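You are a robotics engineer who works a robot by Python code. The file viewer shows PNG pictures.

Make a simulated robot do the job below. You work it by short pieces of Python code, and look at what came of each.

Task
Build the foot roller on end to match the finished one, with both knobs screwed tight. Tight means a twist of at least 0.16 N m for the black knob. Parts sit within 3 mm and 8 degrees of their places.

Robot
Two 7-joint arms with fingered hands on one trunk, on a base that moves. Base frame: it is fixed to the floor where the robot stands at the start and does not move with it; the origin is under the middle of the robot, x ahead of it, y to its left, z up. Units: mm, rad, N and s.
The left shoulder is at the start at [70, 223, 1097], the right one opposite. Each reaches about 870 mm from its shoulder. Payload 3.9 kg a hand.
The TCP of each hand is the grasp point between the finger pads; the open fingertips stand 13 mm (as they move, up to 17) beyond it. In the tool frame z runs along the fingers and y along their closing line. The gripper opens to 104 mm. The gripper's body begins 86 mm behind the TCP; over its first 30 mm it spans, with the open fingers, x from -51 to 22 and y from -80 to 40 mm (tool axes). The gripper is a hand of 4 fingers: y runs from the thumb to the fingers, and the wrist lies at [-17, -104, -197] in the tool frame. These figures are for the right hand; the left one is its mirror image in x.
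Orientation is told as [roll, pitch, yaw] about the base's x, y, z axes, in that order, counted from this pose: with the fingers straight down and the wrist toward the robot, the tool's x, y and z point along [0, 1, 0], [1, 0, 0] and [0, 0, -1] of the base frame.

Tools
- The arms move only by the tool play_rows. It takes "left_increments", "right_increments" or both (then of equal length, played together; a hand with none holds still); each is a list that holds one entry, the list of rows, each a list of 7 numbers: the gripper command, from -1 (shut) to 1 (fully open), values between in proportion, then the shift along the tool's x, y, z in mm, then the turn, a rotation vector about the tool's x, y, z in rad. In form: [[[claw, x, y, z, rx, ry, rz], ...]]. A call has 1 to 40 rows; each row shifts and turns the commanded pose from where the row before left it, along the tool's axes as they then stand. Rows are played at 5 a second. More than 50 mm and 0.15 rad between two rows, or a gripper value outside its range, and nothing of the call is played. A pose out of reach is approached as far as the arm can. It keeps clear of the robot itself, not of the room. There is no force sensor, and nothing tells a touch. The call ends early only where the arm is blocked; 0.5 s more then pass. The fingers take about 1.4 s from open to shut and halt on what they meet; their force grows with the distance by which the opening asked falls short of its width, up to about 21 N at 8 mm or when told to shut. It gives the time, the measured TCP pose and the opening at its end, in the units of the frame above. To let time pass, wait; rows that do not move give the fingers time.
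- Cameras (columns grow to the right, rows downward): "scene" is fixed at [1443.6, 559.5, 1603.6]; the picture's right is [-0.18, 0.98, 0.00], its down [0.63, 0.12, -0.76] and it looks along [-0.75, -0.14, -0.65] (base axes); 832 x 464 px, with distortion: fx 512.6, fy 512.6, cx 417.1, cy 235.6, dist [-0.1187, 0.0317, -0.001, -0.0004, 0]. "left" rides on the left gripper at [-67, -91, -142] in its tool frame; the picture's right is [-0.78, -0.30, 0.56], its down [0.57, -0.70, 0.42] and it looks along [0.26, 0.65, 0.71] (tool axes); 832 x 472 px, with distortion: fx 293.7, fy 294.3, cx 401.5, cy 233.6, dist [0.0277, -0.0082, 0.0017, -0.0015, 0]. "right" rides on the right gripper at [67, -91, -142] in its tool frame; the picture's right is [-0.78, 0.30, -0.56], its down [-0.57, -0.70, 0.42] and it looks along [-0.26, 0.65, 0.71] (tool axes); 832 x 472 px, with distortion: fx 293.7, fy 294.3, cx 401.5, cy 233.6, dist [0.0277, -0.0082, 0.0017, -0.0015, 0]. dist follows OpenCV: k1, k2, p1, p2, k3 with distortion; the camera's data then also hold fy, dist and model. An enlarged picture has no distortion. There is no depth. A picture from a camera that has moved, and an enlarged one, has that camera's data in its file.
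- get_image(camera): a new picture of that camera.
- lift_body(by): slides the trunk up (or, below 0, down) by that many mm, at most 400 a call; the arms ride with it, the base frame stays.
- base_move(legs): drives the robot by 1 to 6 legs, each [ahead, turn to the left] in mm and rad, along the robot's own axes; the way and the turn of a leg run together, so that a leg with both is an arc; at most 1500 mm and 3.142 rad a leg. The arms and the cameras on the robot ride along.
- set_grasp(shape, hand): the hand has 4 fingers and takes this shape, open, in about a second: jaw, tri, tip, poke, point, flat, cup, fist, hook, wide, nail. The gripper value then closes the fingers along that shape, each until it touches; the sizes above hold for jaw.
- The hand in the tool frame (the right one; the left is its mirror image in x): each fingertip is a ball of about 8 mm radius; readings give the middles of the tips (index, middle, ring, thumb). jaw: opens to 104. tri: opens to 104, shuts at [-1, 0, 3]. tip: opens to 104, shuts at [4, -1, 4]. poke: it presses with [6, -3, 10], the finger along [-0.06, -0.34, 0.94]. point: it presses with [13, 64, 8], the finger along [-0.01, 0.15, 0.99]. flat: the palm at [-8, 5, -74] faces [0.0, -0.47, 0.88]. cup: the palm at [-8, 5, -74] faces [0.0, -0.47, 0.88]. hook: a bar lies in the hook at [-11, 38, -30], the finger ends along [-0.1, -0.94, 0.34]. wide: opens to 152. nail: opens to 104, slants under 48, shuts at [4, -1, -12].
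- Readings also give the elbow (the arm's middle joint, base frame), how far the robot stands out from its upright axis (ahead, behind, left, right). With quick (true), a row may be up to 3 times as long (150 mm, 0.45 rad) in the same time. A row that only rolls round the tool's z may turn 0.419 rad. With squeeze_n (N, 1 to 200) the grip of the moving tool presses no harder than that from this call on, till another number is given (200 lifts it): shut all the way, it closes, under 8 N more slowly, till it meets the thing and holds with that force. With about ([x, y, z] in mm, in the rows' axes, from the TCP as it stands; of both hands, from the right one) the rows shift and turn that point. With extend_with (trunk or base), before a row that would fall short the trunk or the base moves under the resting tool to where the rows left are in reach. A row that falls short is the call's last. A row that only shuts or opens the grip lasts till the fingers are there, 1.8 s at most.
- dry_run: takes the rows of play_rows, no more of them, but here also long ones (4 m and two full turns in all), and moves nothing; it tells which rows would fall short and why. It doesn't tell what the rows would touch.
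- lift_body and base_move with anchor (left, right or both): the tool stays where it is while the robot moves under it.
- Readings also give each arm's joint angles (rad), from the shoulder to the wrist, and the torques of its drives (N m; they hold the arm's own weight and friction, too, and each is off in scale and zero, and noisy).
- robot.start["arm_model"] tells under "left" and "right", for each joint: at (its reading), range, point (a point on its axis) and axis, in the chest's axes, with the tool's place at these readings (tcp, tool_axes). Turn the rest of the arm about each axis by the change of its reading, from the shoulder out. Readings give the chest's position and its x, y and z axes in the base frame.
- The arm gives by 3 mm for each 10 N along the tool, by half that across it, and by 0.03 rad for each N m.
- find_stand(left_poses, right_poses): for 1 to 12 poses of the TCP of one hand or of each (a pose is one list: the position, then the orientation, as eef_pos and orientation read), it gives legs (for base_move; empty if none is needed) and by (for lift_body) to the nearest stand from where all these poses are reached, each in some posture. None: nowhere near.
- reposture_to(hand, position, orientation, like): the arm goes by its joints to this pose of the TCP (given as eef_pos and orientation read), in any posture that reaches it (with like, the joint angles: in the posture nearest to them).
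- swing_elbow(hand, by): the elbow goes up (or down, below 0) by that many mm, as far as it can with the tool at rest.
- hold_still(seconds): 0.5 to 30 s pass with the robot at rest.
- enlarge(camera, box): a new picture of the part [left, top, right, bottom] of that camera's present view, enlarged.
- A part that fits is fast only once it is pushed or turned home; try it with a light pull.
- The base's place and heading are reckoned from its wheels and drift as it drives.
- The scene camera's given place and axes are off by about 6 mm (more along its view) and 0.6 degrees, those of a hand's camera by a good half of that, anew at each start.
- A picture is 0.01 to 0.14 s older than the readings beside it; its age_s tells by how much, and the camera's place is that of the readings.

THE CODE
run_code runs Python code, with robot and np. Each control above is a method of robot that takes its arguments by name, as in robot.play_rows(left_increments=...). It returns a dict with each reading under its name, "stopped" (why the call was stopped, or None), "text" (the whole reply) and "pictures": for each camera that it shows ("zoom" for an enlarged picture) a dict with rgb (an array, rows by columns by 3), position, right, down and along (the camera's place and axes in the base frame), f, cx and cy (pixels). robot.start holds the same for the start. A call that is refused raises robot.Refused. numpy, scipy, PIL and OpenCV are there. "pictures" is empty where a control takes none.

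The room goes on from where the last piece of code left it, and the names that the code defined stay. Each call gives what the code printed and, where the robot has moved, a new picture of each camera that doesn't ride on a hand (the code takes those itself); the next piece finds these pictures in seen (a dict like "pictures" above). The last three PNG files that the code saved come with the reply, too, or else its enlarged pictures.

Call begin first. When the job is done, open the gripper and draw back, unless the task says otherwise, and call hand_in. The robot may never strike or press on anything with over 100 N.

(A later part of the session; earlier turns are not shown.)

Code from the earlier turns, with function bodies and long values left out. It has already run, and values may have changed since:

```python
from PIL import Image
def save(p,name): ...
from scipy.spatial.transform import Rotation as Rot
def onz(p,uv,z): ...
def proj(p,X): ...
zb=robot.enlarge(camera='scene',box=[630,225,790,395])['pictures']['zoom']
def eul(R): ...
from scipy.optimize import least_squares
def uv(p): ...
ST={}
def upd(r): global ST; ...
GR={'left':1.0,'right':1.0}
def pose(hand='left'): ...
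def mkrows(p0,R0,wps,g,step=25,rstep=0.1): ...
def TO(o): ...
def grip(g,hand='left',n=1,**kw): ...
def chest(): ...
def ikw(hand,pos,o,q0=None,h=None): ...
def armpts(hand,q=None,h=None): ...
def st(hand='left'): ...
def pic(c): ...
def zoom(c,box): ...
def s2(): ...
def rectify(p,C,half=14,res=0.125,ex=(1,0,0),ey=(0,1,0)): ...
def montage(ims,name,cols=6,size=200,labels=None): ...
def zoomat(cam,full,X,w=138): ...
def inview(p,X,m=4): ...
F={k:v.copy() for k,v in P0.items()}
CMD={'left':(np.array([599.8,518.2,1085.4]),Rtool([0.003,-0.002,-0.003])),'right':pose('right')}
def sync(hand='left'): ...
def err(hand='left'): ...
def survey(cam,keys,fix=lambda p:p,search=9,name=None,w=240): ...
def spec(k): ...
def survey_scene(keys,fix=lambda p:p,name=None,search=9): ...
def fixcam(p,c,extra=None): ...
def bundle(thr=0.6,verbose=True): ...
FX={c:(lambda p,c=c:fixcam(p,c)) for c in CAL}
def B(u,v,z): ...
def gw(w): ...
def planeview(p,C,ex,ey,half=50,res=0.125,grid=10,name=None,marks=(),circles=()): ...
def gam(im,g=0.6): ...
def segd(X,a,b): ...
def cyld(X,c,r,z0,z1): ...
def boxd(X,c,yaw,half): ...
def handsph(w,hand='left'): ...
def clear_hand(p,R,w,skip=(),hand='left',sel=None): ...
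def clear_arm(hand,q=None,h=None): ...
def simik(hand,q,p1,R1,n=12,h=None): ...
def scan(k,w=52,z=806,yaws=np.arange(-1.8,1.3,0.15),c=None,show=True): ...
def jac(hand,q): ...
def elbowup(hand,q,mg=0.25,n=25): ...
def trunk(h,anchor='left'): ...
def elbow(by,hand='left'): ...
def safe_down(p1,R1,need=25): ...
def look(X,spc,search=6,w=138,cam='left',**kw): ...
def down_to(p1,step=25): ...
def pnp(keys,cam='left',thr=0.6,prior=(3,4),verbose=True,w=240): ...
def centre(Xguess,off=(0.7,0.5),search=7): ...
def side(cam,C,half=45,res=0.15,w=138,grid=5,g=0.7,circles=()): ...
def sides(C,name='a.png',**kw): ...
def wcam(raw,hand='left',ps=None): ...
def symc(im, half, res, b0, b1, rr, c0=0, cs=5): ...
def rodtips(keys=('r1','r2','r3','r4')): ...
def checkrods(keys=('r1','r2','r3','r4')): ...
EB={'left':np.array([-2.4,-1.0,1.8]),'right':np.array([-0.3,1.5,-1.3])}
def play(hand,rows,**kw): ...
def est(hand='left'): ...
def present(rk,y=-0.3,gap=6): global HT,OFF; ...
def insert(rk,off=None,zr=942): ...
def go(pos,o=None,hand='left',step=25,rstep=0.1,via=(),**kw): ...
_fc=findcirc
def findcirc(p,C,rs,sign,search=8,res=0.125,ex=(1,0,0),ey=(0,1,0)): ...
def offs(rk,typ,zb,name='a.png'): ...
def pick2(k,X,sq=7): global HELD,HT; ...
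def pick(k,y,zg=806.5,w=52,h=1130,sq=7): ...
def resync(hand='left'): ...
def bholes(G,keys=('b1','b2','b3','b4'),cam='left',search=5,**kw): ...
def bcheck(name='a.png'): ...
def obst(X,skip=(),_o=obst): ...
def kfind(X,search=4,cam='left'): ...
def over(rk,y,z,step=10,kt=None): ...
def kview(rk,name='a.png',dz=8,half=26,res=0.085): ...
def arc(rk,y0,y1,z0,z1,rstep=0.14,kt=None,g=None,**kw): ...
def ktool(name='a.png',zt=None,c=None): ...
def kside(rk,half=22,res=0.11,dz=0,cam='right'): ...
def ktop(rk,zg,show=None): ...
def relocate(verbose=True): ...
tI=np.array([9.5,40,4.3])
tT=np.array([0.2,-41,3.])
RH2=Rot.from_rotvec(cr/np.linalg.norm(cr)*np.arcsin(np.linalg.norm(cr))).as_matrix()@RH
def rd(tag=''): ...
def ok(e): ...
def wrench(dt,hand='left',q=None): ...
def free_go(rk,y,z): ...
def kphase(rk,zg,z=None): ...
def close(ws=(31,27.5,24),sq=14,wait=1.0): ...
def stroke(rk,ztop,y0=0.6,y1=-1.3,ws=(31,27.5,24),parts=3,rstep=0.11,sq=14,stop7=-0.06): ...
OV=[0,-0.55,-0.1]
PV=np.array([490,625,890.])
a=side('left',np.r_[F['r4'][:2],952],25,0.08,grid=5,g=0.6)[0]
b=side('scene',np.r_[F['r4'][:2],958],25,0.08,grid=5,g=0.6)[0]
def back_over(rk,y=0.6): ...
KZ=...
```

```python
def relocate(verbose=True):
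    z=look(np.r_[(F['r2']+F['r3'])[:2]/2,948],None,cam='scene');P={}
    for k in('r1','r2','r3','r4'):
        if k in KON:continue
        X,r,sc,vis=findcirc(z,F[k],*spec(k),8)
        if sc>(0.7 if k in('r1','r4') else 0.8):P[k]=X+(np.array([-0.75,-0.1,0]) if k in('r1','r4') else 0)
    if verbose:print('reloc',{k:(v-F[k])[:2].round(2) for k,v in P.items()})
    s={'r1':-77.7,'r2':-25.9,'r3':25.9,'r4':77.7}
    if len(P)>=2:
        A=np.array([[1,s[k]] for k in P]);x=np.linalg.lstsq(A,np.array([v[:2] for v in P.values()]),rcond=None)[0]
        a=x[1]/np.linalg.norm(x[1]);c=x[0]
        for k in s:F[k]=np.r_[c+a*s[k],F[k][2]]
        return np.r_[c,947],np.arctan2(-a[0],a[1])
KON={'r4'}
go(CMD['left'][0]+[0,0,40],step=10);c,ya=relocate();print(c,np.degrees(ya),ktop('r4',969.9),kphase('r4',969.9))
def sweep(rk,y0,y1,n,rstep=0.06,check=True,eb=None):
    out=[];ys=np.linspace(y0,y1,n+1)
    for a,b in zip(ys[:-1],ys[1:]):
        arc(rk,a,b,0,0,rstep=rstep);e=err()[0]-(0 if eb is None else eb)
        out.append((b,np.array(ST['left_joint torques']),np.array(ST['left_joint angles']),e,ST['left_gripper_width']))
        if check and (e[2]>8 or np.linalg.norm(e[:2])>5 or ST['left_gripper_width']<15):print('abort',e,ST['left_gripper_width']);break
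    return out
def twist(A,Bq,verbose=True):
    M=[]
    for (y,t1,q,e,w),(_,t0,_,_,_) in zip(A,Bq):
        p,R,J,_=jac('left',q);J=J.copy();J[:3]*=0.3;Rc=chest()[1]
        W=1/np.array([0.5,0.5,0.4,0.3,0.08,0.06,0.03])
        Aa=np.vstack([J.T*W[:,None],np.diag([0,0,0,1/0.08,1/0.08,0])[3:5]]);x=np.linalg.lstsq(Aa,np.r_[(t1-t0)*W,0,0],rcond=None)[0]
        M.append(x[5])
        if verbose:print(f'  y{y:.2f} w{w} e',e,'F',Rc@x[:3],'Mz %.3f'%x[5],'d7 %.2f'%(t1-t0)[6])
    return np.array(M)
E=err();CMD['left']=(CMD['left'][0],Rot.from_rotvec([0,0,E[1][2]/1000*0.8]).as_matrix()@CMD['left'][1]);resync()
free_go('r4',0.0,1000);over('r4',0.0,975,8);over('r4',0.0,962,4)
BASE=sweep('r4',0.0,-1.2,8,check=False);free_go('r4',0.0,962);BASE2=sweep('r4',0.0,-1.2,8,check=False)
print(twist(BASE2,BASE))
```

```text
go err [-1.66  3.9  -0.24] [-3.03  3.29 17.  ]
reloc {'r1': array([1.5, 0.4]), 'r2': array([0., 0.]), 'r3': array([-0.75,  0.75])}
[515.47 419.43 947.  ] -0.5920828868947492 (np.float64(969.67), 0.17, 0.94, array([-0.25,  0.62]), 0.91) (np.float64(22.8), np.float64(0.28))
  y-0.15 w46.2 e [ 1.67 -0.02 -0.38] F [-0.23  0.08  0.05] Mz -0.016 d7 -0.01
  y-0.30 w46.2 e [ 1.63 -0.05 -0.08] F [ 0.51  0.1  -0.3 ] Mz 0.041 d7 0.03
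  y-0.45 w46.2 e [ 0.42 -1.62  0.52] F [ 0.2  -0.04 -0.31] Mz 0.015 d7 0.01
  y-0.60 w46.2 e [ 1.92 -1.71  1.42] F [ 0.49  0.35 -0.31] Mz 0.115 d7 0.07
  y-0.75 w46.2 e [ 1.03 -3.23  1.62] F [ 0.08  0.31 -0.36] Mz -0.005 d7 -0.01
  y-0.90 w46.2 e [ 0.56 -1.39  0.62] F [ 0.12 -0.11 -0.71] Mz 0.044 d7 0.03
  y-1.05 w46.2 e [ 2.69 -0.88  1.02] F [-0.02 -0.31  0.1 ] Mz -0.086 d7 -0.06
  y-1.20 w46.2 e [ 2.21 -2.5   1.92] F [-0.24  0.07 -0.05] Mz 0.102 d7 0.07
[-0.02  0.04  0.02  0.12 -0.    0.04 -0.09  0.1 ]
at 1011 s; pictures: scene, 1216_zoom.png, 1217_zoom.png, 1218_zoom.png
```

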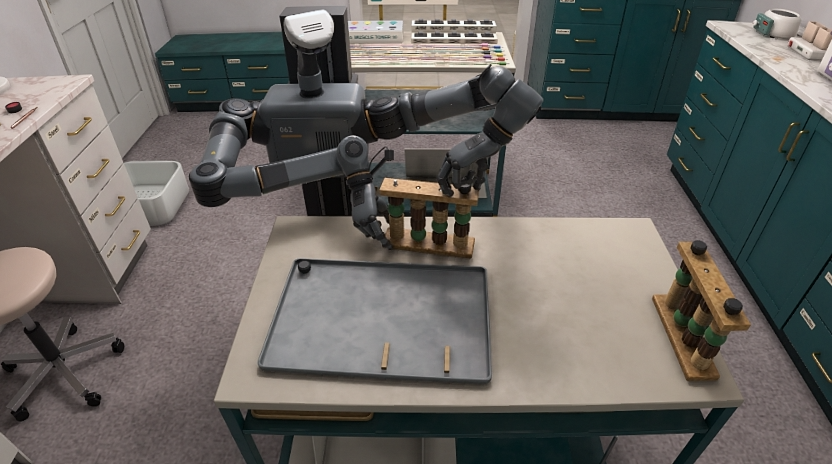

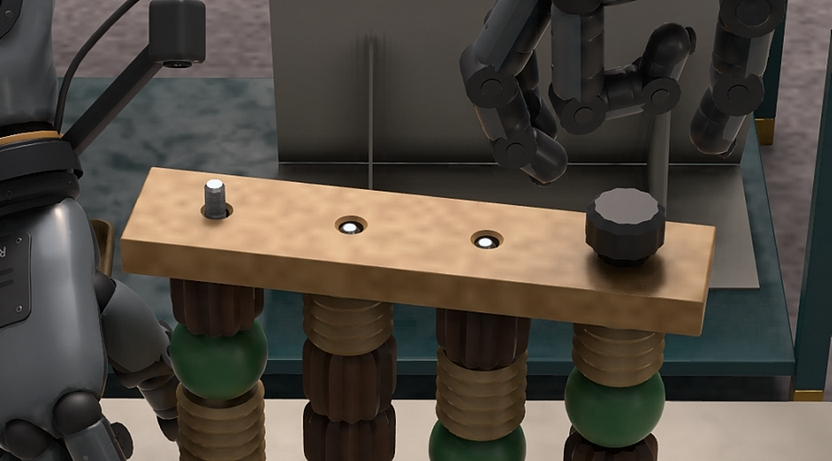

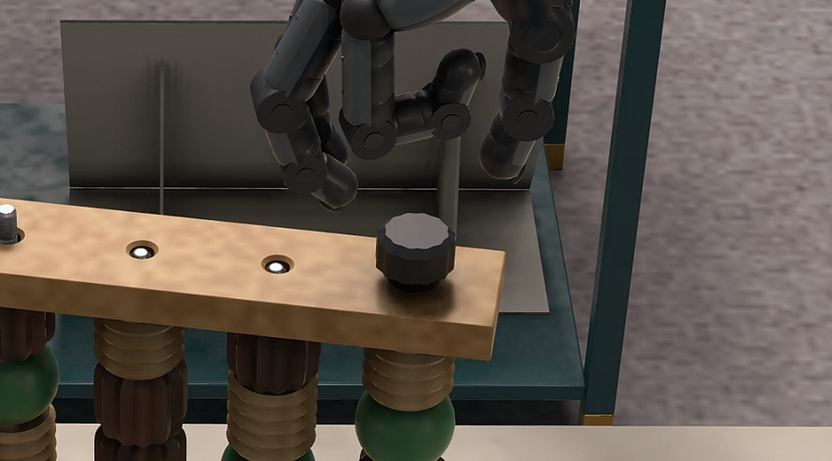

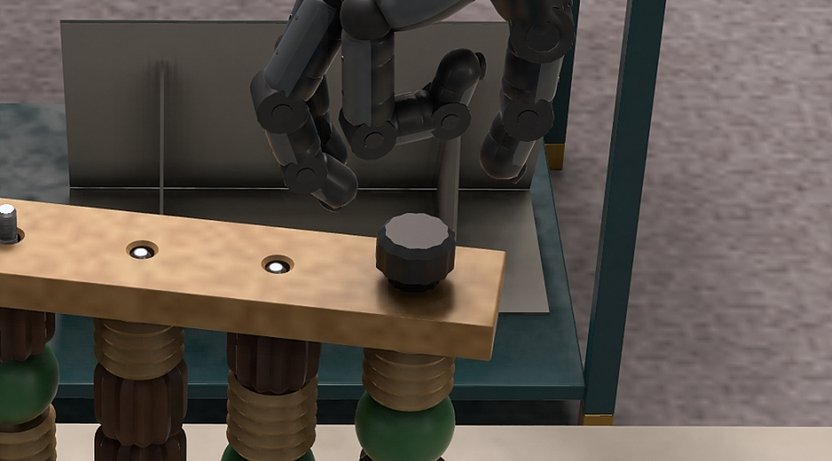

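```python
BASEM=[(a[0],(a[1]+b[1])/2,a[2],a[3],a[4]) for a,b in zip(BASE,BASE2)]
def firm(rk,ws,sq,z=962,y0=0.0,y1=-1.2,n=8,base=None,wait=1.0):
    relocate(False);free_go(rk,y0,z);over(rk,y0,z,3);eb=EB['left'].copy();t0=np.array(ST['left_joint torques'])
    for w in ws:
        grip(gw(w) if w>0 else -1,squeeze_n=sq);print('  close',w,ST['left_gripper_width'],err()[0]-eb,wrench(np.array(ST['left_joint torques'])-t0)[:3])
    upd(robot.hold_still(seconds=wait));print('  held',ST['left_gripper_width'],err()[0]-eb,wrench(np.array(ST['left_joint torques'])-t0)[:3],ST['left_fingertips'])
    A=sweep(rk,y0,y1,n,eb=eb);M=twist(A,BASEM if base is None else base);print('mean Mz',M.mean().round(3))
    grip(gw(46));EB['left']=eb
    go(CMD['left'][0]+[0,0,36],step=10);r=relocate(False);print('base yaw',np.degrees(r[1]).round(1),'knob',ktop(rk,969.5)[:3],kphase(rk,969.5),'R',ST['right_gripper_width'])
    return M
M=firm('r4',(31,27.5,24,20),30)
```

```text
close 31 31.9 [-0.19  0.19 -0.46] [ 0.92  0.27 -0.56]
  close 27.5 26.9 [-0.49  0.89  3.04] [ 0.86 -2.64 -3.74]
  close 24 25.7 [-0.09  0.79  2.84] [ 1.38 -2.41 -4.04]
  close 20 23.5 [-2.99  2.99  6.74] [  2.14 -10.73 -14.35]
  held 23.1 [-0.49  0.09 14.14] [ -1.44  -6.7  -29.85] [[-7.7, 18.4, 3.9], [10.7, 17.0, 3.4], [30.5, -7.1, -62.6], [-1.4, -15.2, 0.9]]
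abort [-2.95 -1.13 12.84] 21.5
  y-0.15 w21.5 e [-2.95 -1.13 12.84] F [  2.67  -1.51 -14.63] Mz 0.003 d7 -0.11
mean Mz 0.003
base yaw -0.6 knob (np.float64(969.35), 0.3, 0.24) (np.float64(26.0), np.float64(0.1)) R 59.6
at 1022 s; pictures: scene, 1254_zoom.png, 1255_zoom.png, 1256_zoom.png
```

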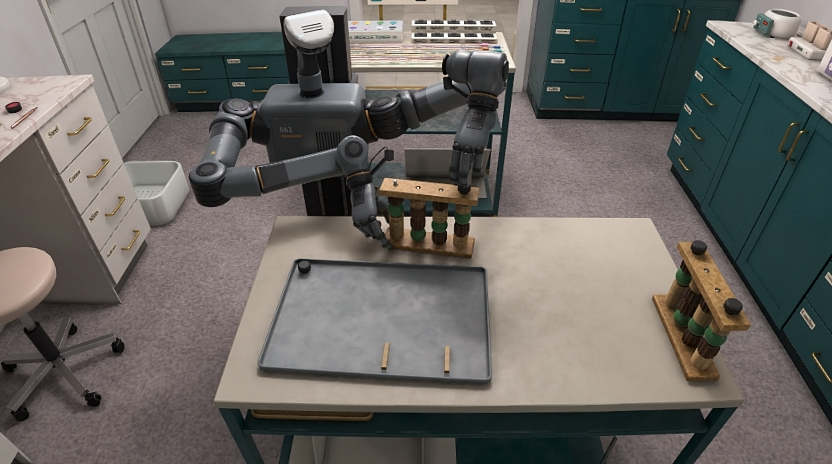

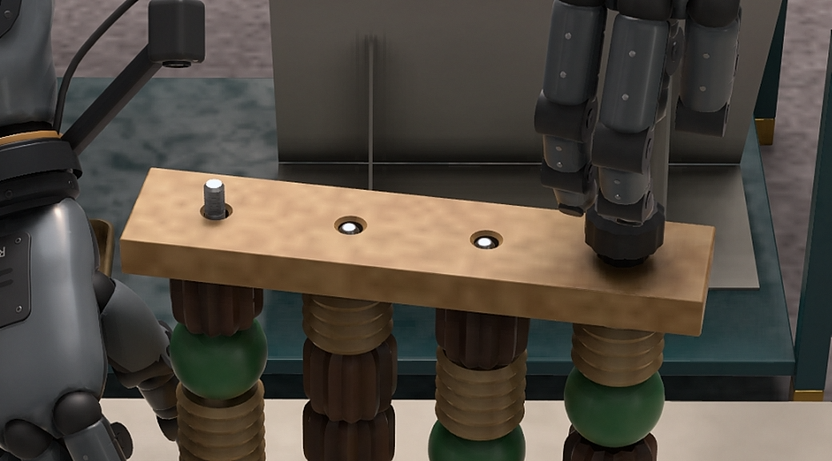

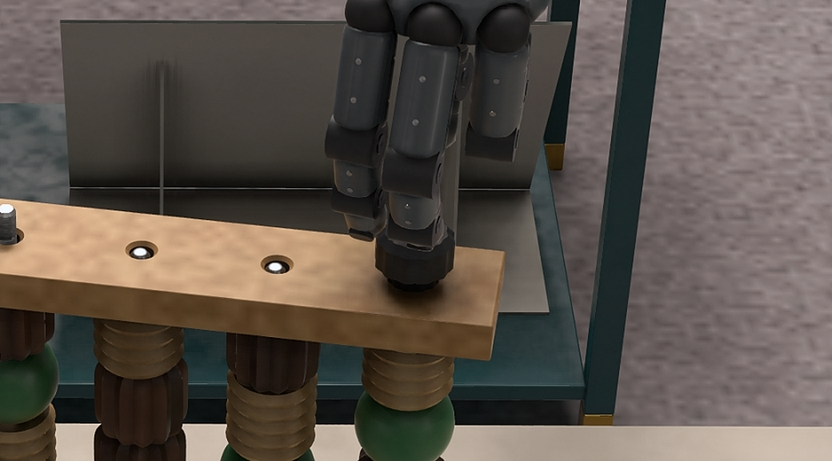

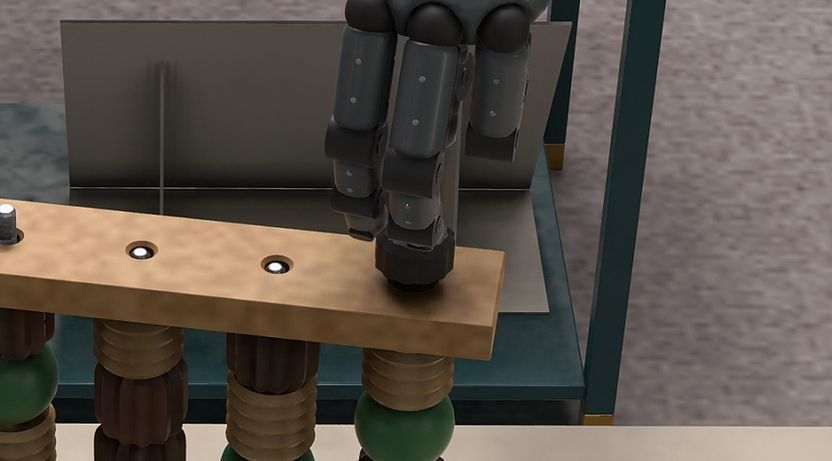

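```python
free_go('r4',-1.35,998);over('r4',-1.35,975,8);over('r4',-1.35,962,4);eb=EB['left'].copy()
t0=np.array(ST['left_joint torques']);C=np.r_[F['r4'][:2],975];ims=[]
def snap():ims.append(side('scene',C,55,0.22,grid=10,g=0.55)[0][:420])
snap()
for w in (30,26,22):
    grip(gw(w),squeeze_n=20);print(w,ST['left_gripper_width'],err()[0]-eb,wrench(np.array(ST['left_joint torques'])-t0)[:3],ST['left_fingertips'])
    if w<30:snap()
upd(robot.hold_still(seconds=0.6));print(w,ST['left_gripper_width'],err()[0]-eb,wrench(np.array(ST['left_joint torques'])-t0)[:3],ST['left_fingertips']);snap()
Image.fromarray(np.vstack([np.hstack(ims[:2]),np.hstack(ims[2:])])).save('a.png')
```

```text
30 30.5 [-1.72 -1.01  1.6 ] [ 2.71 -1.62 -0.48] [[-8.9, 21.5, 4.0], [11.0, 22.1, 3.9], [30.8, -7.1, -54.8], [0.3, -24.3, 3.2]]
26 27.3 [-0.52  0.49  1.7 ] [ 5.86 -1.95  0.49] [[-8.0, 16.4, 3.0], [11.9, 20.3, 3.2], [29.6, -6.7, -59.0], [-3.1, -21.1, 1.8]]
22 25.0 [-1.12 -0.91  2.2 ] [ 4.18 -3.5  -5.96] [[-8.0, 16.2, 3.6], [11.4, 18.7, 2.9], [29.7, -5.3, -63.4], [-4.7, -18.3, 1.5]]
22 23.4 [-2.42 -1.21  4.3 ] [ 1.72 -3.59 -9.13] [[-8.0, 16.2, 3.6], [11.4, 19.1, 4.0], [30.1, -4.6, -63.9], [-3.6, -19.0, 2.1]]
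at 1030 s; pictures: scene, a.png
```

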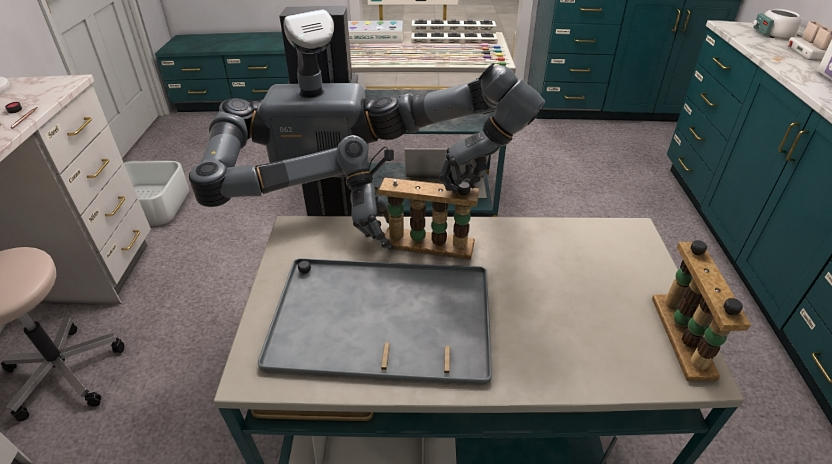

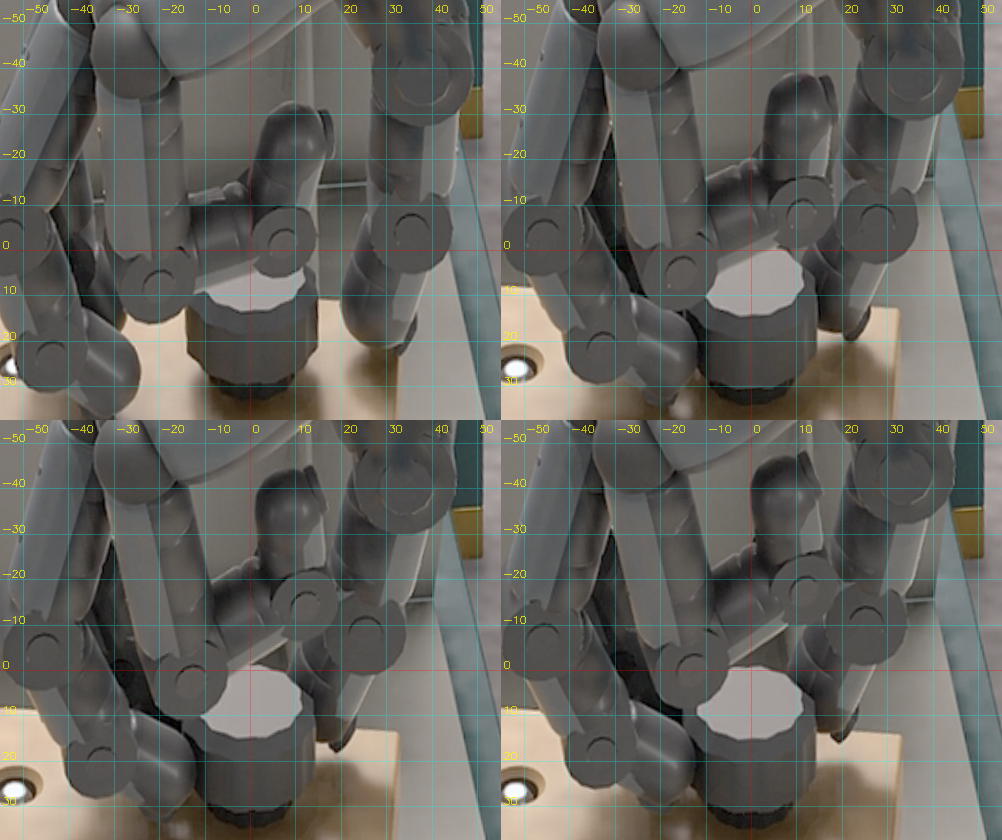

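```python
grip(gw(46));EB['left']=eb
def sweep(rk,y0,y1,n,rstep=0.06,check=True,eb=None,zmax=15,wmin=14):
    out=[];ys=np.linspace(y0,y1,n+1)
    for a,b in zip(ys[:-1],ys[1:]):
        arc(rk,a,b,0,0,rstep=rstep);e=err()[0]-(0 if eb is None else eb)
        out.append((b,np.array(ST['left_joint torques']),np.array(ST['left_joint angles']),e,ST['left_gripper_width']))
        if check and (e[2]>zmax or np.linalg.norm(e[:2])>5.5 or ST['left_gripper_width']<wmin):print('abort',e,ST['left_gripper_width']);break
    return out
def firm(rk,ws,sq,z=962,y0=0.0,y1=-1.2,n=8,base=None,wait=0.5,wo=46,**kw):
    relocate(False);free_go(rk,y0,est()[0][2]);over(rk,y0,z,6);over(rk,y0,z,3);eb=EB['left'].copy();t0=np.array(ST['left_joint torques'])
    for w in ws:
        grip(gw(w) if w>0 else -1,squeeze_n=sq);print('  close',w,ST['left_gripper_width'],err()[0]-eb,wrench(np.array(ST['left_joint torques'])-t0)[:3])
    if wait:upd(robot.hold_still(seconds=wait));print('  held',ST['left_gripper_width'],err()[0]-eb,wrench(np.array(ST['left_joint torques'])-t0)[:3],ST['left_fingertips'])
    A=sweep(rk,y0,y1,n,eb=eb,**kw);M=twist(A,BASEM if base is None else base);print('mean Mz',M.mean().round(3))
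    grip(gw(wo));EB['left']=eb
    go(CMD['left'][0]+[0,0,30],step=10);free_go(rk,-1.2,est()[0][2]);r=relocate(False);print('base yaw',np.degrees(r[1]).round(1),'knob',ktop(rk,969.5)[:3],kphase(rk,969.5),'R',ST['right_gripper_width'])
    save(look(np.r_[F[rk][:2],950],None,cam='scene',w=138),'a.png')
    return M
M=firm('r4',(30,26,22),20)
```

```text
close 30 30.9 [0.21 0.53 1.55] [5.44 1.08 0.33]
  close 26 26.5 [-1.09 -0.37  2.35] [ 4.07 -0.71 -3.94]
  close 22 27.8 [-0.79  0.83  4.35] [ 4.67 -2.09 -7.59]
  held 23.4 [-1.29 -2.77 11.25] [  4.52  -0.74 -21.47] [[-8.2, 14.4, 1.9], [10.7, 17.1, 2.2], [30.0, -6.9, -60.0], [-0.7, -11.8, 0.2]]
  y-0.15 w23.6 e [-1.65 -0.79 10.16] F [  3.07  -2.08 -19.28] Mz -0.007 d7 -0.14
  y-0.30 w24.6 e [ 0.11 -0.52  6.35] F [ 1.92 -0.39 -5.7 ] Mz -0.015 d7 -0.07
  y-0.45 w23.7 e [-1.71 -0.38  8.66] F [  3.69  -0.94 -13.69] Mz -0.069 d7 -0.20
  y-0.60 w23.8 e [-1.21 -0.48  4.95] F [ 1.08 -0.07 -4.64] Mz -0.031 d7 -0.08
  y-0.75 w23.0 e [-0.59 -0.5   3.95] F [ 1.15 -0.26 -4.72] Mz -0.027 d7 -0.10
  y-0.90 w22.5 e [-0.37  0.35  1.85] F [ 0.42 -1.84 -3.95] Mz 0.025 d7 -0.00
  y-1.05 w23.0 e [-0.74 -0.34  1.25] F [ 2.16 -3.37 -2.75] Mz -0.025 d7 -0.03
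  y-1.20 w22.9 e [-1.11 -0.07  2.75] F [ 1.81 -3.84 -4.25] Mz -0.140 d7 -0.12
mean Mz -0.036
base yaw -2.3 knob (np.float64(969.7), 0.08, 0.94) (np.float64(20.8), np.float64(0.28)) R 61.6
at 1051 s; pictures: scene, a.png
```

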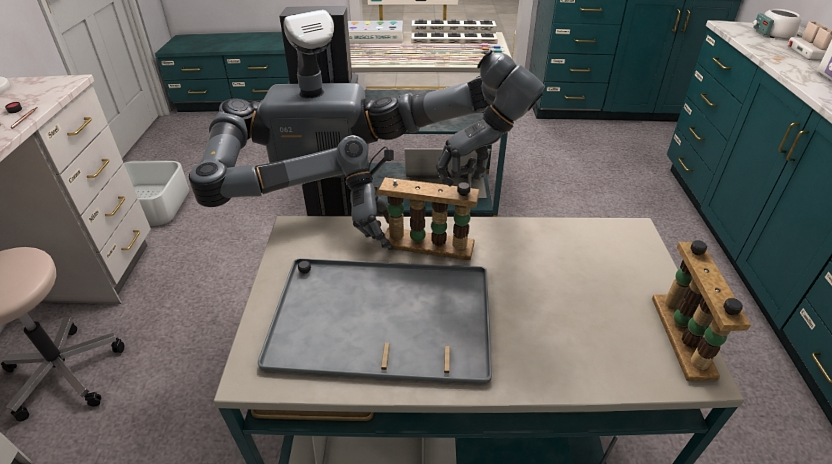

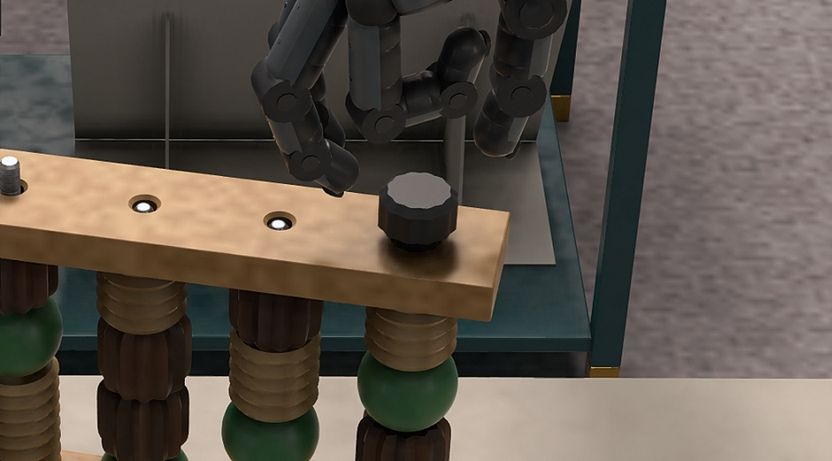

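```python
zb_=FX['scene'](zb);zM=FX['scene'](zoom('scene',[640,235,778,325]))
def both(pp,G,rs,sg,se=6):
    X,r,sc,vis=_fc(pp,G,rs,sg,se);return proj(pp,X)[0],sc,vis,X
def measure(pp,tips,knobs,label):
    ob=[];vs=[]
    for G in tips:
        a=both(pp,G,[2.1,2.3],-1);b=both(pp,a[3]+[0,0,1.2],[6.0,6.25],1,3);ob.append((a[0],b[0]));vs+=[a[2],b[2]]
    kb=[]
    for G,s in knobs:
        a=both(pp,G,[11.3,11.55],-1);kb.append((a[0],s));vs.append(a[2])
    def f(x):
        c=x[:2];a=np.array([np.cos(x[2]),np.sin(x[2])]);o=[]
        for (t,h),s in zip(ob,(-25.9,25.9)):
            o+=list(proj(pp,np.r_[c+a*s,947.3])[0]-t);o+=list(0.5*(proj(pp,np.r_[c+a*s,x[3]])[0]-h))
        for k_,s in kb:o+=list(proj(pp,np.r_[c+a*s,x[4]])[0]-k_)
        return np.array(o)
    d=tips[1]-tips[0];s=least_squares(f,[*((tips[0]+tips[1])/2)[:2],np.arctan2(d[1],d[0]),948,969.5])
    print(label,'board top',s.x[3].round(2),'knob top',s.x[4].round(2),'res',np.abs(s.fun).max().round(2),s.x[:3]);return vs
vs=measure(zM,[onz(zb_,(407,119),947.3),onz(zb_,(439,171),947.3)],[(onz(zb_,(386,52),970),-77.7),(onz(zb_,(486,207),970),77.7)],'model')
zz=look(np.r_[(F['r2']+F['r4'])[:2]/2,955],None,cam='scene')
vs+=measure(zz,[F['r2'],F['r3']],[(np.r_[F['r4'][:2],969.7],77.7)],'mine')
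montage(vs,'a.png',cols=6,size=170)
```

```text
model board top 949.07 knob top 970.0 res 1.24 [714.34 986.77   0.16]
mine board top 948.49 knob top 970.31 res 0.64 [518.36 418.81   1.52]
at 1051 s; pictures: a.png
```

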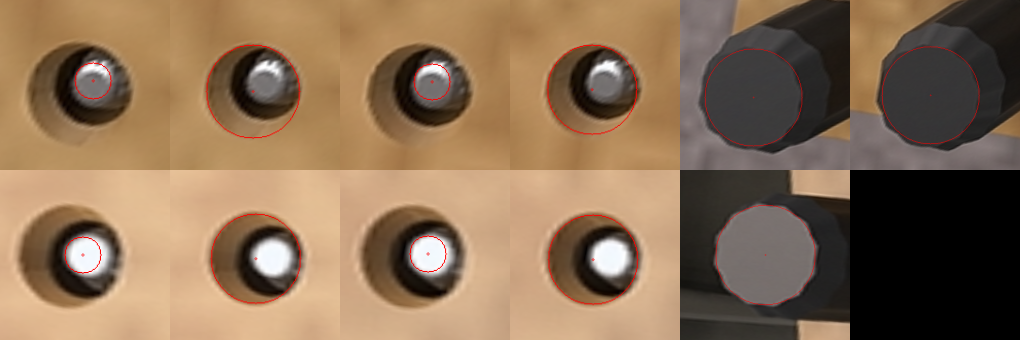

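```python
grip(gw(72),hand='right');print(ST['right_gripper_width'],ST['right_fingertips'],err('right'));print(relocate())
free_go('r4',0.0,est()[0][2]);over('r4',0.0,975,6);over('r4',0.0,962.5,3);eb=EB['left'].copy();t0=np.array(ST['left_joint torques'])
def rep(tag):
    e=err()[0]-eb;print(tag,ST['left_gripper_width'],e,wrench(np.array(ST['left_joint torques'])-t0)[:3],[ST['left_fingertips'][i] for i in(0,1,3)]);return e
grip(gw(33),squeeze_n=6);rep('33')
for sq in (6,10,14,18,22):
    grip(-1,squeeze_n=sq);e=rep(f'sq{sq}')
    upd(robot.hold_still(seconds=0.7));e=rep('   held')
    if e[2]>6:break
```

```text
72.1 [[10.7, 42.7, 4.3], [-11.9, -3.9, -50.7], [-30.4, -6.8, -58.8], [-0.9, -44.5, 2.4]] (array([-0.73, -2.62,  1.14]), array([-3.6 , -0.88,  0.93]))
reloc {'r1': array([0.12, 0.15]), 'r2': array([-0.12,  0.  ]), 'r3': array([ 0.  , -0.12])}
(array([518.24, 418.68, 947.  ]), np.float64(-0.03896521713915178))
33 33.9 [ 0.66 -0.17 -0.29] [-1.54 -0.58 -1.23] [[-9.6, 24.4, 3.6], [10.4, 24.0, 3.8], [-0.1, -24.7, 2.8]]
sq6 23.7 [ 0.66 -0.17 -0.49] [-3.99 -0.69 -1.92] [[-8.8, 19.3, 3.9], [11.1, 19.2, 4.3], [-0.7, -20.5, 3.5]]
   held 22.8 [ 0.66 -0.17 -0.29] [-1.95 -0.52 -1.22] [[-8.5, 19.2, 4.0], [11.1, 19.2, 4.3], [-0.7, -20.5, 3.5]]
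sq10 23.1 [ 0.56 -0.37 -0.39] [-6.46 -3.24 -1.64] [[-8.5, 19.2, 4.0], [11.1, 19.2, 4.3], [-0.7, -20.5, 3.5]]
   held 22.9 [ 0.46 -0.47 -0.29] [-0.21 -0.07  1.02] [[-8.5, 19.2, 4.0], [11.1, 19.2, 4.3], [1.4, -20.1, 2.6]]
sq14 22.7 [ 0.56 -0.27 -0.29] [-2.    0.15  0.37] [[-8.5, 19.2, 4.0], [11.1, 19.2, 4.3], [0.4, -20.1, 2.8]]
   held 22.2 [ 0.56 -0.27 -0.19] [-4.09 -0.   -0.55] [[-8.5, 19.2, 4.0], [11.1, 19.2, 4.3], [0.4, -20.1, 2.8]]
sq18 20.6 [ 0.56 -0.17 -0.09] [0.01 0.42 1.66] [[-7.1, 17.9, 4.9], [11.1, 19.2, 4.3], [0.4, -20.1, 2.8]]
   held 20.4 [ 0.56 -0.17  0.01] [-1.56 -0.15  0.13] [[-7.1, 17.9, 4.9], [11.1, 19.2, 4.3], [0.4, -20.1, 2.8]]
sq22 20.5 [ 0.56 -0.27 -0.09] [-2.78 -0.56 -0.63] [[-7.1, 17.9, 4.9], [11.1, 19.2, 4.3], [0.4, -20.1, 2.8]]
   held 20.8 [ 0.66 -0.27 -0.19] [-3.64  0.18 -0.35] [[-7.1, 17.9, 4.9], [10.4, 17.5, 3.5], [0.4, -20.1, 2.8]]
at 1065 s; pictures: scene, 1301_zoom.png
```

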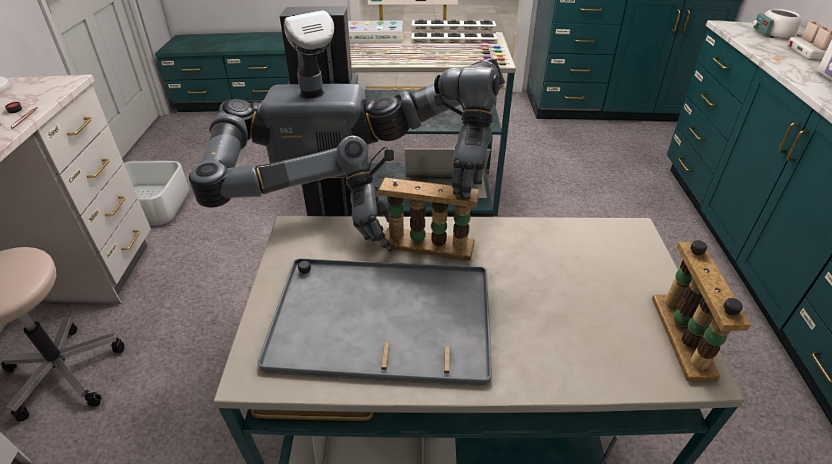

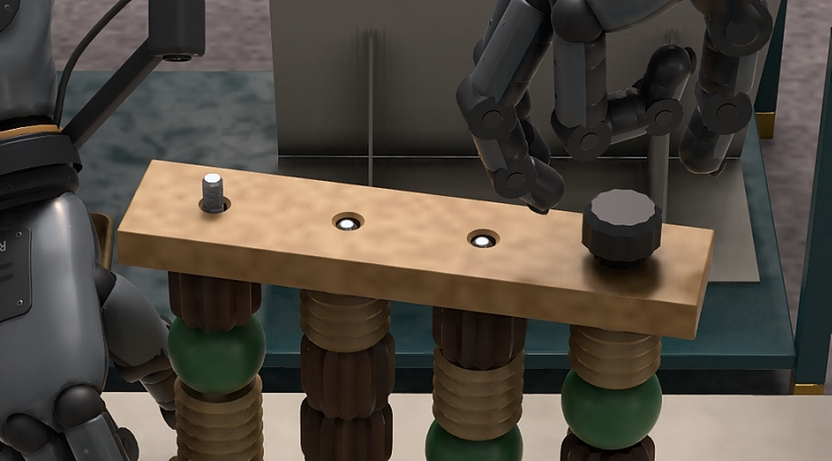

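```python
def baseat(y,base=None):
    base=BASEM if base is None else base
    ys=np.array([b[0] for b in base]);T=np.array([b[1] for b in base])
    return (y,np.array([np.polyval(np.polyfit(ys,T[:,j],2),y) for j in range(7)]),None,None,None)
def tipnow(k='r1'):
    X,sc,vis,z=look(F[k],spec(k),9,cam='scene');return (X-F[k])[:2].round(1),round(sc,2)
def turn(rk,n,d=0.075,tip='r1',base=None):
    Ms=[]
    for i in range(n):
        y=eul(CMD['left'][1])[2];A=sweep(rk,y,y-d,1,rstep=0.04,eb=eb,check=False)
        Ms+=list(twist(A,[baseat(y-d,base)]));print('      tip',tipnow(tip),[ST['left_fingertips'][i] for i in(0,1,3)])
        if A[0][3][2]>7 or np.linalg.norm(A[0][3][:2])>5.5 or A[0][4]<13:print('stop');break
    return np.array(Ms)
print(turn('r4',6))
```

```text
y-0.07 w21.1 e [ 0.42  0.13 -0.19] F [-1.35 -1.25  2.26] Mz 0.008 d7 0.05
      tip (array([0.8, 0.2]), 0.77) [[-7.1, 17.9, 4.9], [10.4, 17.5, 3.5], [-0.8, -19.8, 3.2]]
  y-0.15 w20.3 e [1.1  0.32 0.11] F [-2.27 -1.15  3.85] Mz -0.205 d7 -0.10
      tip (array([0.4, 0. ]), 0.75) [[-7.1, 17.9, 4.9], [10.4, 17.5, 3.5], [-1.7, -19.3, 2.7]]
  y-0.23 w20.2 e [0.17 1.1  0.71] F [-1.82 -1.59  1.95] Mz -0.173 d7 -0.08
      tip (array([-0.1, -0.2]), 0.74) [[-7.1, 17.9, 4.9], [10.4, 17.5, 3.5], [-1.7, -19.3, 2.7]]
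  y-0.30 w20.2 e [ 1.06  0.18 -0.09] F [-2.02 -0.62  1.76] Mz -0.243 d7 -0.16
      tip (array([-1. , -0.8]), 0.77) [[-7.1, 17.9, 4.9], [10.4, 17.5, 3.5], [-0.8, -18.8, 2.5]]
  y-0.38 w20.2 e [0.64 0.15 0.01] F [-1.9  -0.46  2.04] Mz -0.269 d7 -0.17
      tip (array([-1.4, -0.9]), 0.77) [[-7.1, 17.9, 4.9], [10.4, 17.5, 3.5], [-0.8, -18.8, 2.5]]
  y-0.45 w22.5 e [-1.66  0.82  3.31] F [-1.68 -3.19 -2.62] Mz 0.017 d7 0.09
      tip (array([-5.6, -3.1]), 0.73) [[-9.1, 23.3, 4.0], [10.5, 21.4, 5.4], [1.3, -17.1, 2.0]]
[ 0.01 -0.21 -0.17 -0.24 -0.27  0.02]
at 1070 s; pictures: scene, 1325_zoom.png, 1327_zoom.png, 1329_zoom.png
```

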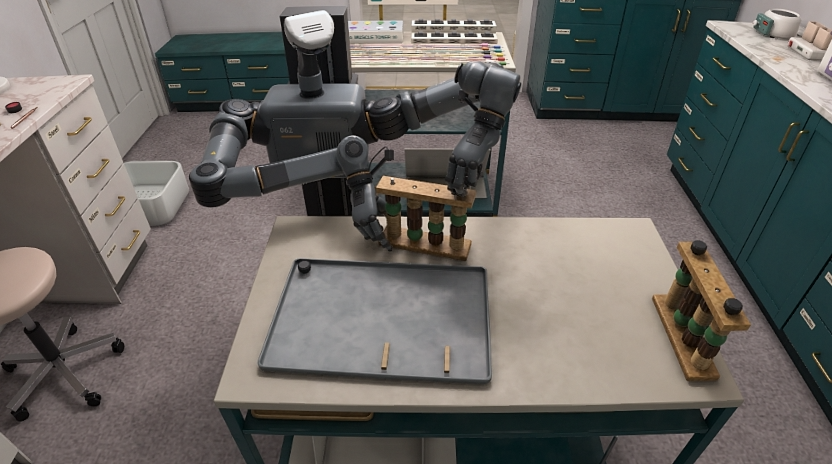

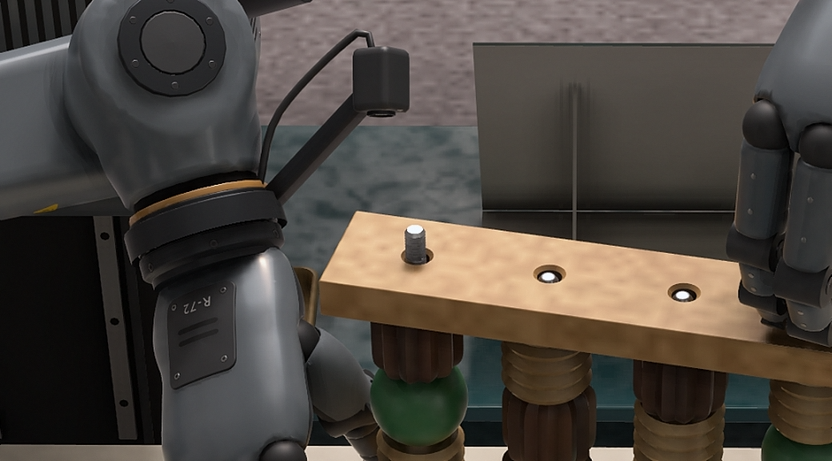

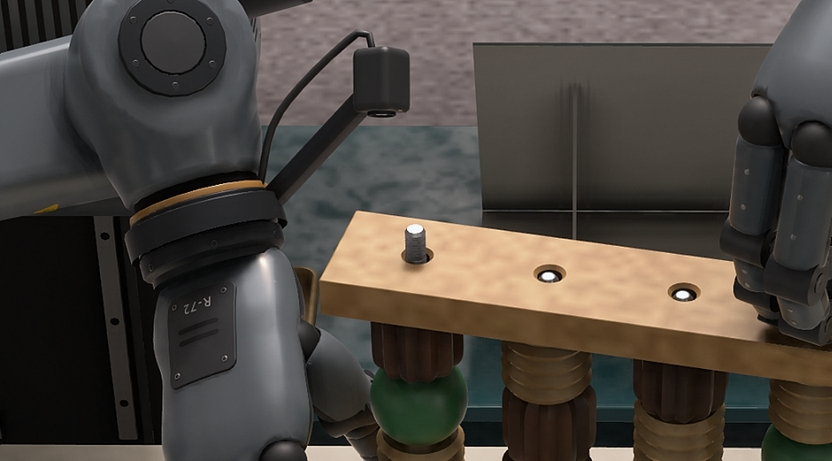

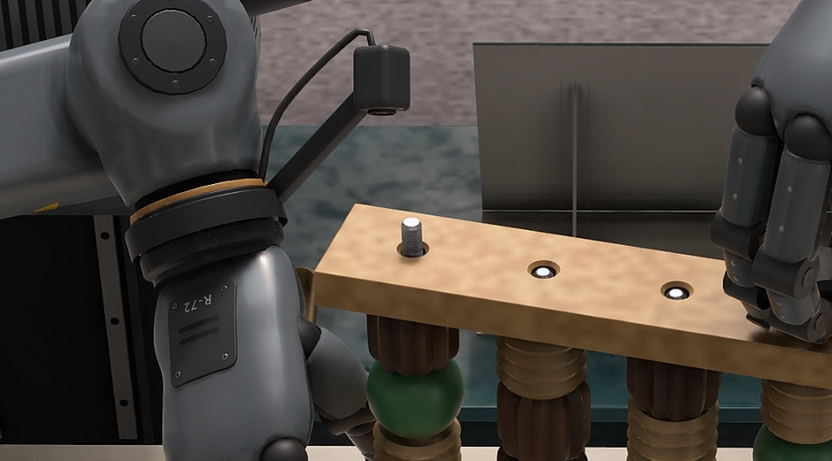

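```python
def finish(rk,wo=46):
    grip(gw(wo));EB['left']=eb
    go(CMD['left'][0]+[0,0,30],step=10);free_go(rk,-1.2,est()[0][2]);r=relocate();ph=kphase(rk,969.5)
    print('base',r[0],'yaw',np.degrees(r[1]).round(1),'knob',ktop(rk,969.5)[:3],ph,'rel',round((ph[0]-np.degrees(r[1]))%30,1),'R',ST['right_gripper_width'])
    save(look([510,420,880],None,cam='scene',w=170),'a.png')
finish('r4')
```

```text
reloc {}
Traceback (most recent call last):
  File "code103", line 7, in <module>
    finish('r4')
    ~~~~~~^^^^^^
  File "code103", line 5, in finish
    print('base',r[0],'yaw',np.degrees(r[1]).round(1),'knob',ktop(rk,969.5)[:3],ph,'rel',round((ph[0]-np.degrees(r[1]))%30,1),'R',ST['right_gripper_width'])
                 ~^^^
TypeError: 'NoneType' object is not subscriptable
at 1079 s; pictures: scene, 1335_zoom.png, 1336_zoom.png
```

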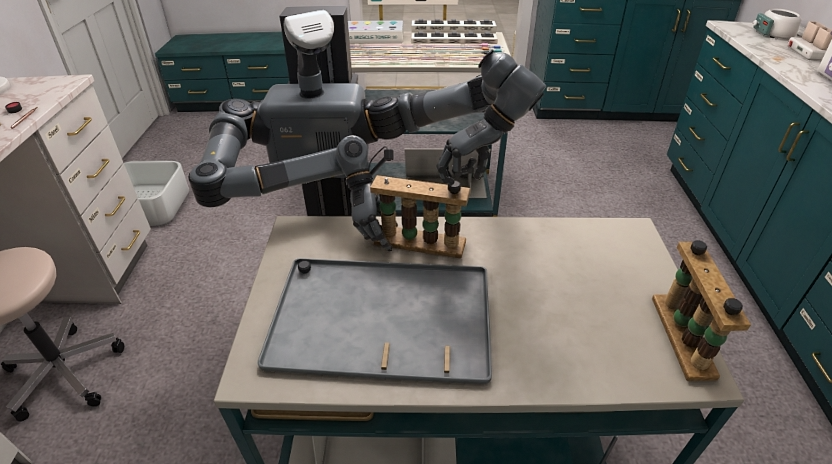

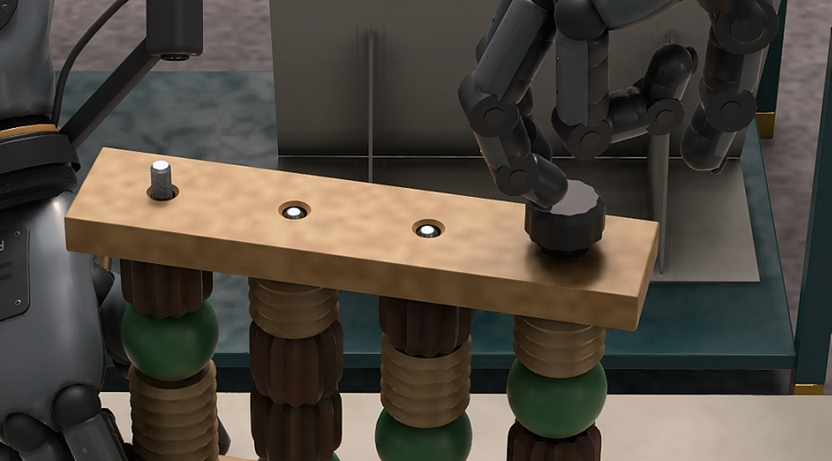

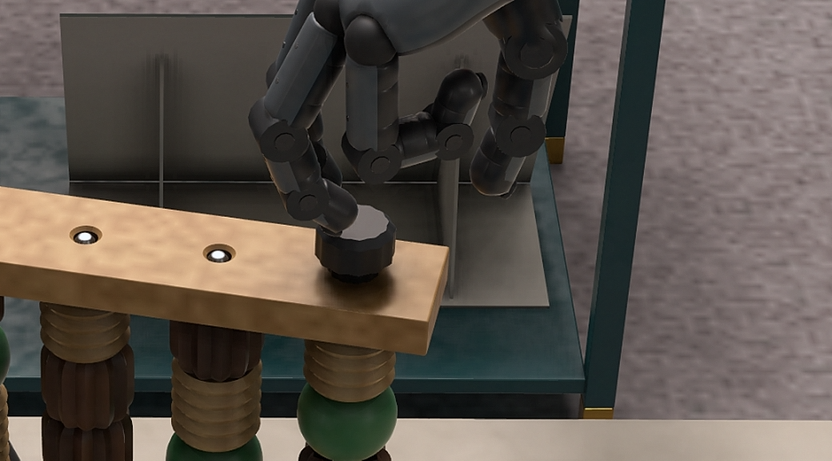

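```python
go(CMD['left'][0]+[0,20,30],step=10)
z=look(np.r_[(F['r2']+F['r3'])[:2]/2,948],None,cam='scene')
for k,g in (('r1',(161,166)),('r2',(294,212)),('r3',(428,230))):F[k]=onz(z,g,F[k][2])
F['r4']=F['r4']+[-5,-20,0]
r=relocate();r=relocate();print(r,np.degrees(r[1]));ph=kphase('r4',969.7);print(ktop('r4',969.7),ph,(ph[0]-np.degrees(r[1]))%30)
print(err('right'),ST['right_gripper_width'],ST['right_fingertips'],ST['right_joint torques'])
save(look([510,380,870],None,cam='scene',w=170),'a.png');save(pic('right'),'right.png')
```

```text
reloc {'r1': array([-1.12, -0.23]), 'r2': array([-0.62,  0.12]), 'r3': array([-0.62,  0.12])}
reloc {'r1': array([0.12, 0.02]), 'r2': array([-0.25,  0.  ]), 'r3': array([0.12, 0.  ])}
(array([514.31, 398.14, 947.  ]), np.float64(-0.05179951905929698)) -2.967893822905185
(np.float64(969.65), -0.07, 0.94, array([0.5 , 0.38]), 0.93) (np.float64(12.6), np.float64(0.28)) 15.567893822905184
(array([-1.63, -2.12, -0.66]), array([-5.64, -1.78,  1.02])) 69.8 [[10.7, 42.7, 4.3], [-11.4, -4.6, -46.2], [-30.0, -6.7, -54.3], [-0.4, -44.3, 2.3]] [13.76, 3.71, 9.43, 0.01, -1.75, -0.03, 0.06]
at 1086 s; pictures: scene, a.png, right.png
```

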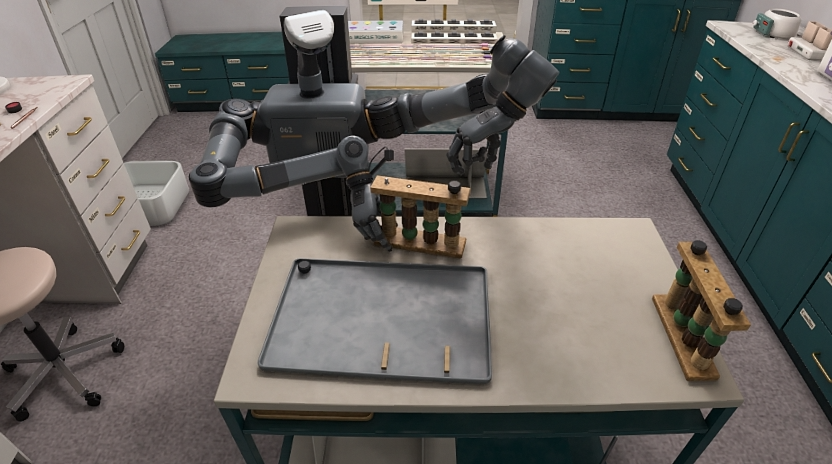

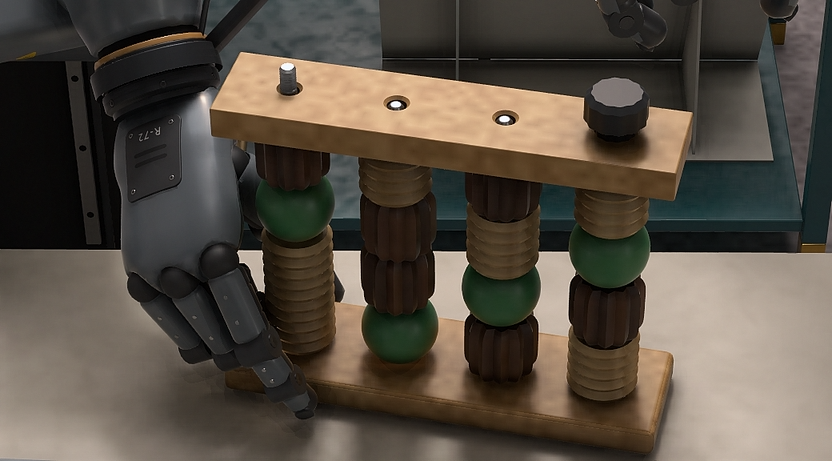

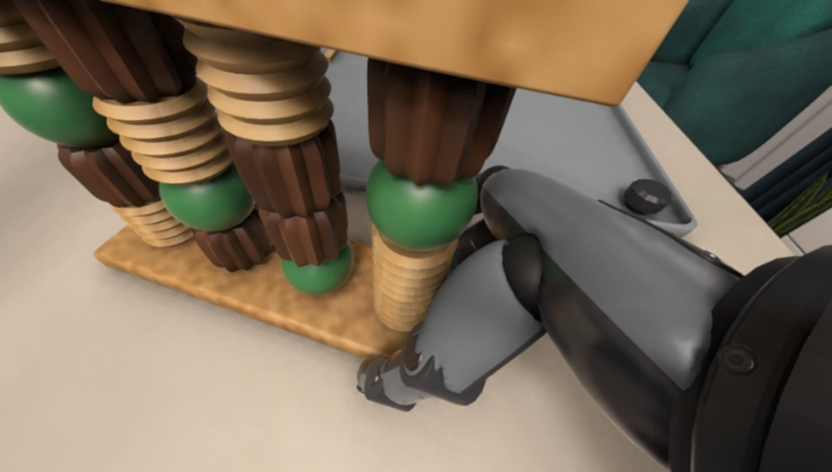

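```python
def holdpose(c,ya,along=-92,z=792.5):
    ax=np.array([-np.sin(ya),np.cos(ya),0]);R=Rot.from_euler('z',ya-0.0601).as_matrix()@RH2
    return np.r_[c[:2],z]+ax*along-R@((tI+tT)/2)-0.7*np.array([1,0,0]),R
c,ya=r;grip(gw(80),hand='right')
EB['right']=np.array([-1.2,-2.5,0.])
P_,R_=holdpose(c,ya);eR=EB['right'].copy();print(P_,est('right')[0])
go(P_-eR,R_,hand='right',step=4,rstep=0.03);print(err('right'))
grip(gw(68),hand='right',squeeze_n=8);grip(-1,hand='right',squeeze_n=8);grip(-1,hand='right',squeeze_n=16);print(ST['right_gripper_width'],ST['right_fingertips']);print(relocate())
P2,R2=holdpose(np.array([512,424.]),0.05)
go(P2-eR,R2,hand='right',step=2,rstep=0.01);print(err('right'),ST['right_gripper_width'],ST['right_fingertips'])
for k in('r1','r2','r3','r4'):F[k]=F[k]+[0,0,0]
z=look([512,424,948],None,cam='scene');save(z,'a.png')
```

```text
[508.42 300.22 793.07] [515.23 322.72 794.26]
(array([-0.82, -2.22,  0.13]), array([-0.56,  0.05,  3.69]))
62.9 [[10.0, 38.1, 3.6], [-10.7, -2.3, -56.7], [-29.8, -5.7, -62.9], [-1.1, -37.5, 3.9]]
reloc {'r1': array([0.12, 0.02]), 'r2': array([-0.12,  0.12]), 'r3': array([0.12, 0.  ])}
(array([514.35, 398.18, 947.  ]), np.float64(-0.051812016365776696))
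(array([-0.69, -2.05,  0.43]), array([-5.49,  1.27, -0.87])) 61.9 [[9.7, 36.5, 4.1], [-11.0, -2.0, -56.9], [-29.5, -3.7, -65.3], [0.0, -39.1, 2.8]]
at 1097 s; pictures: scene, a.png
```

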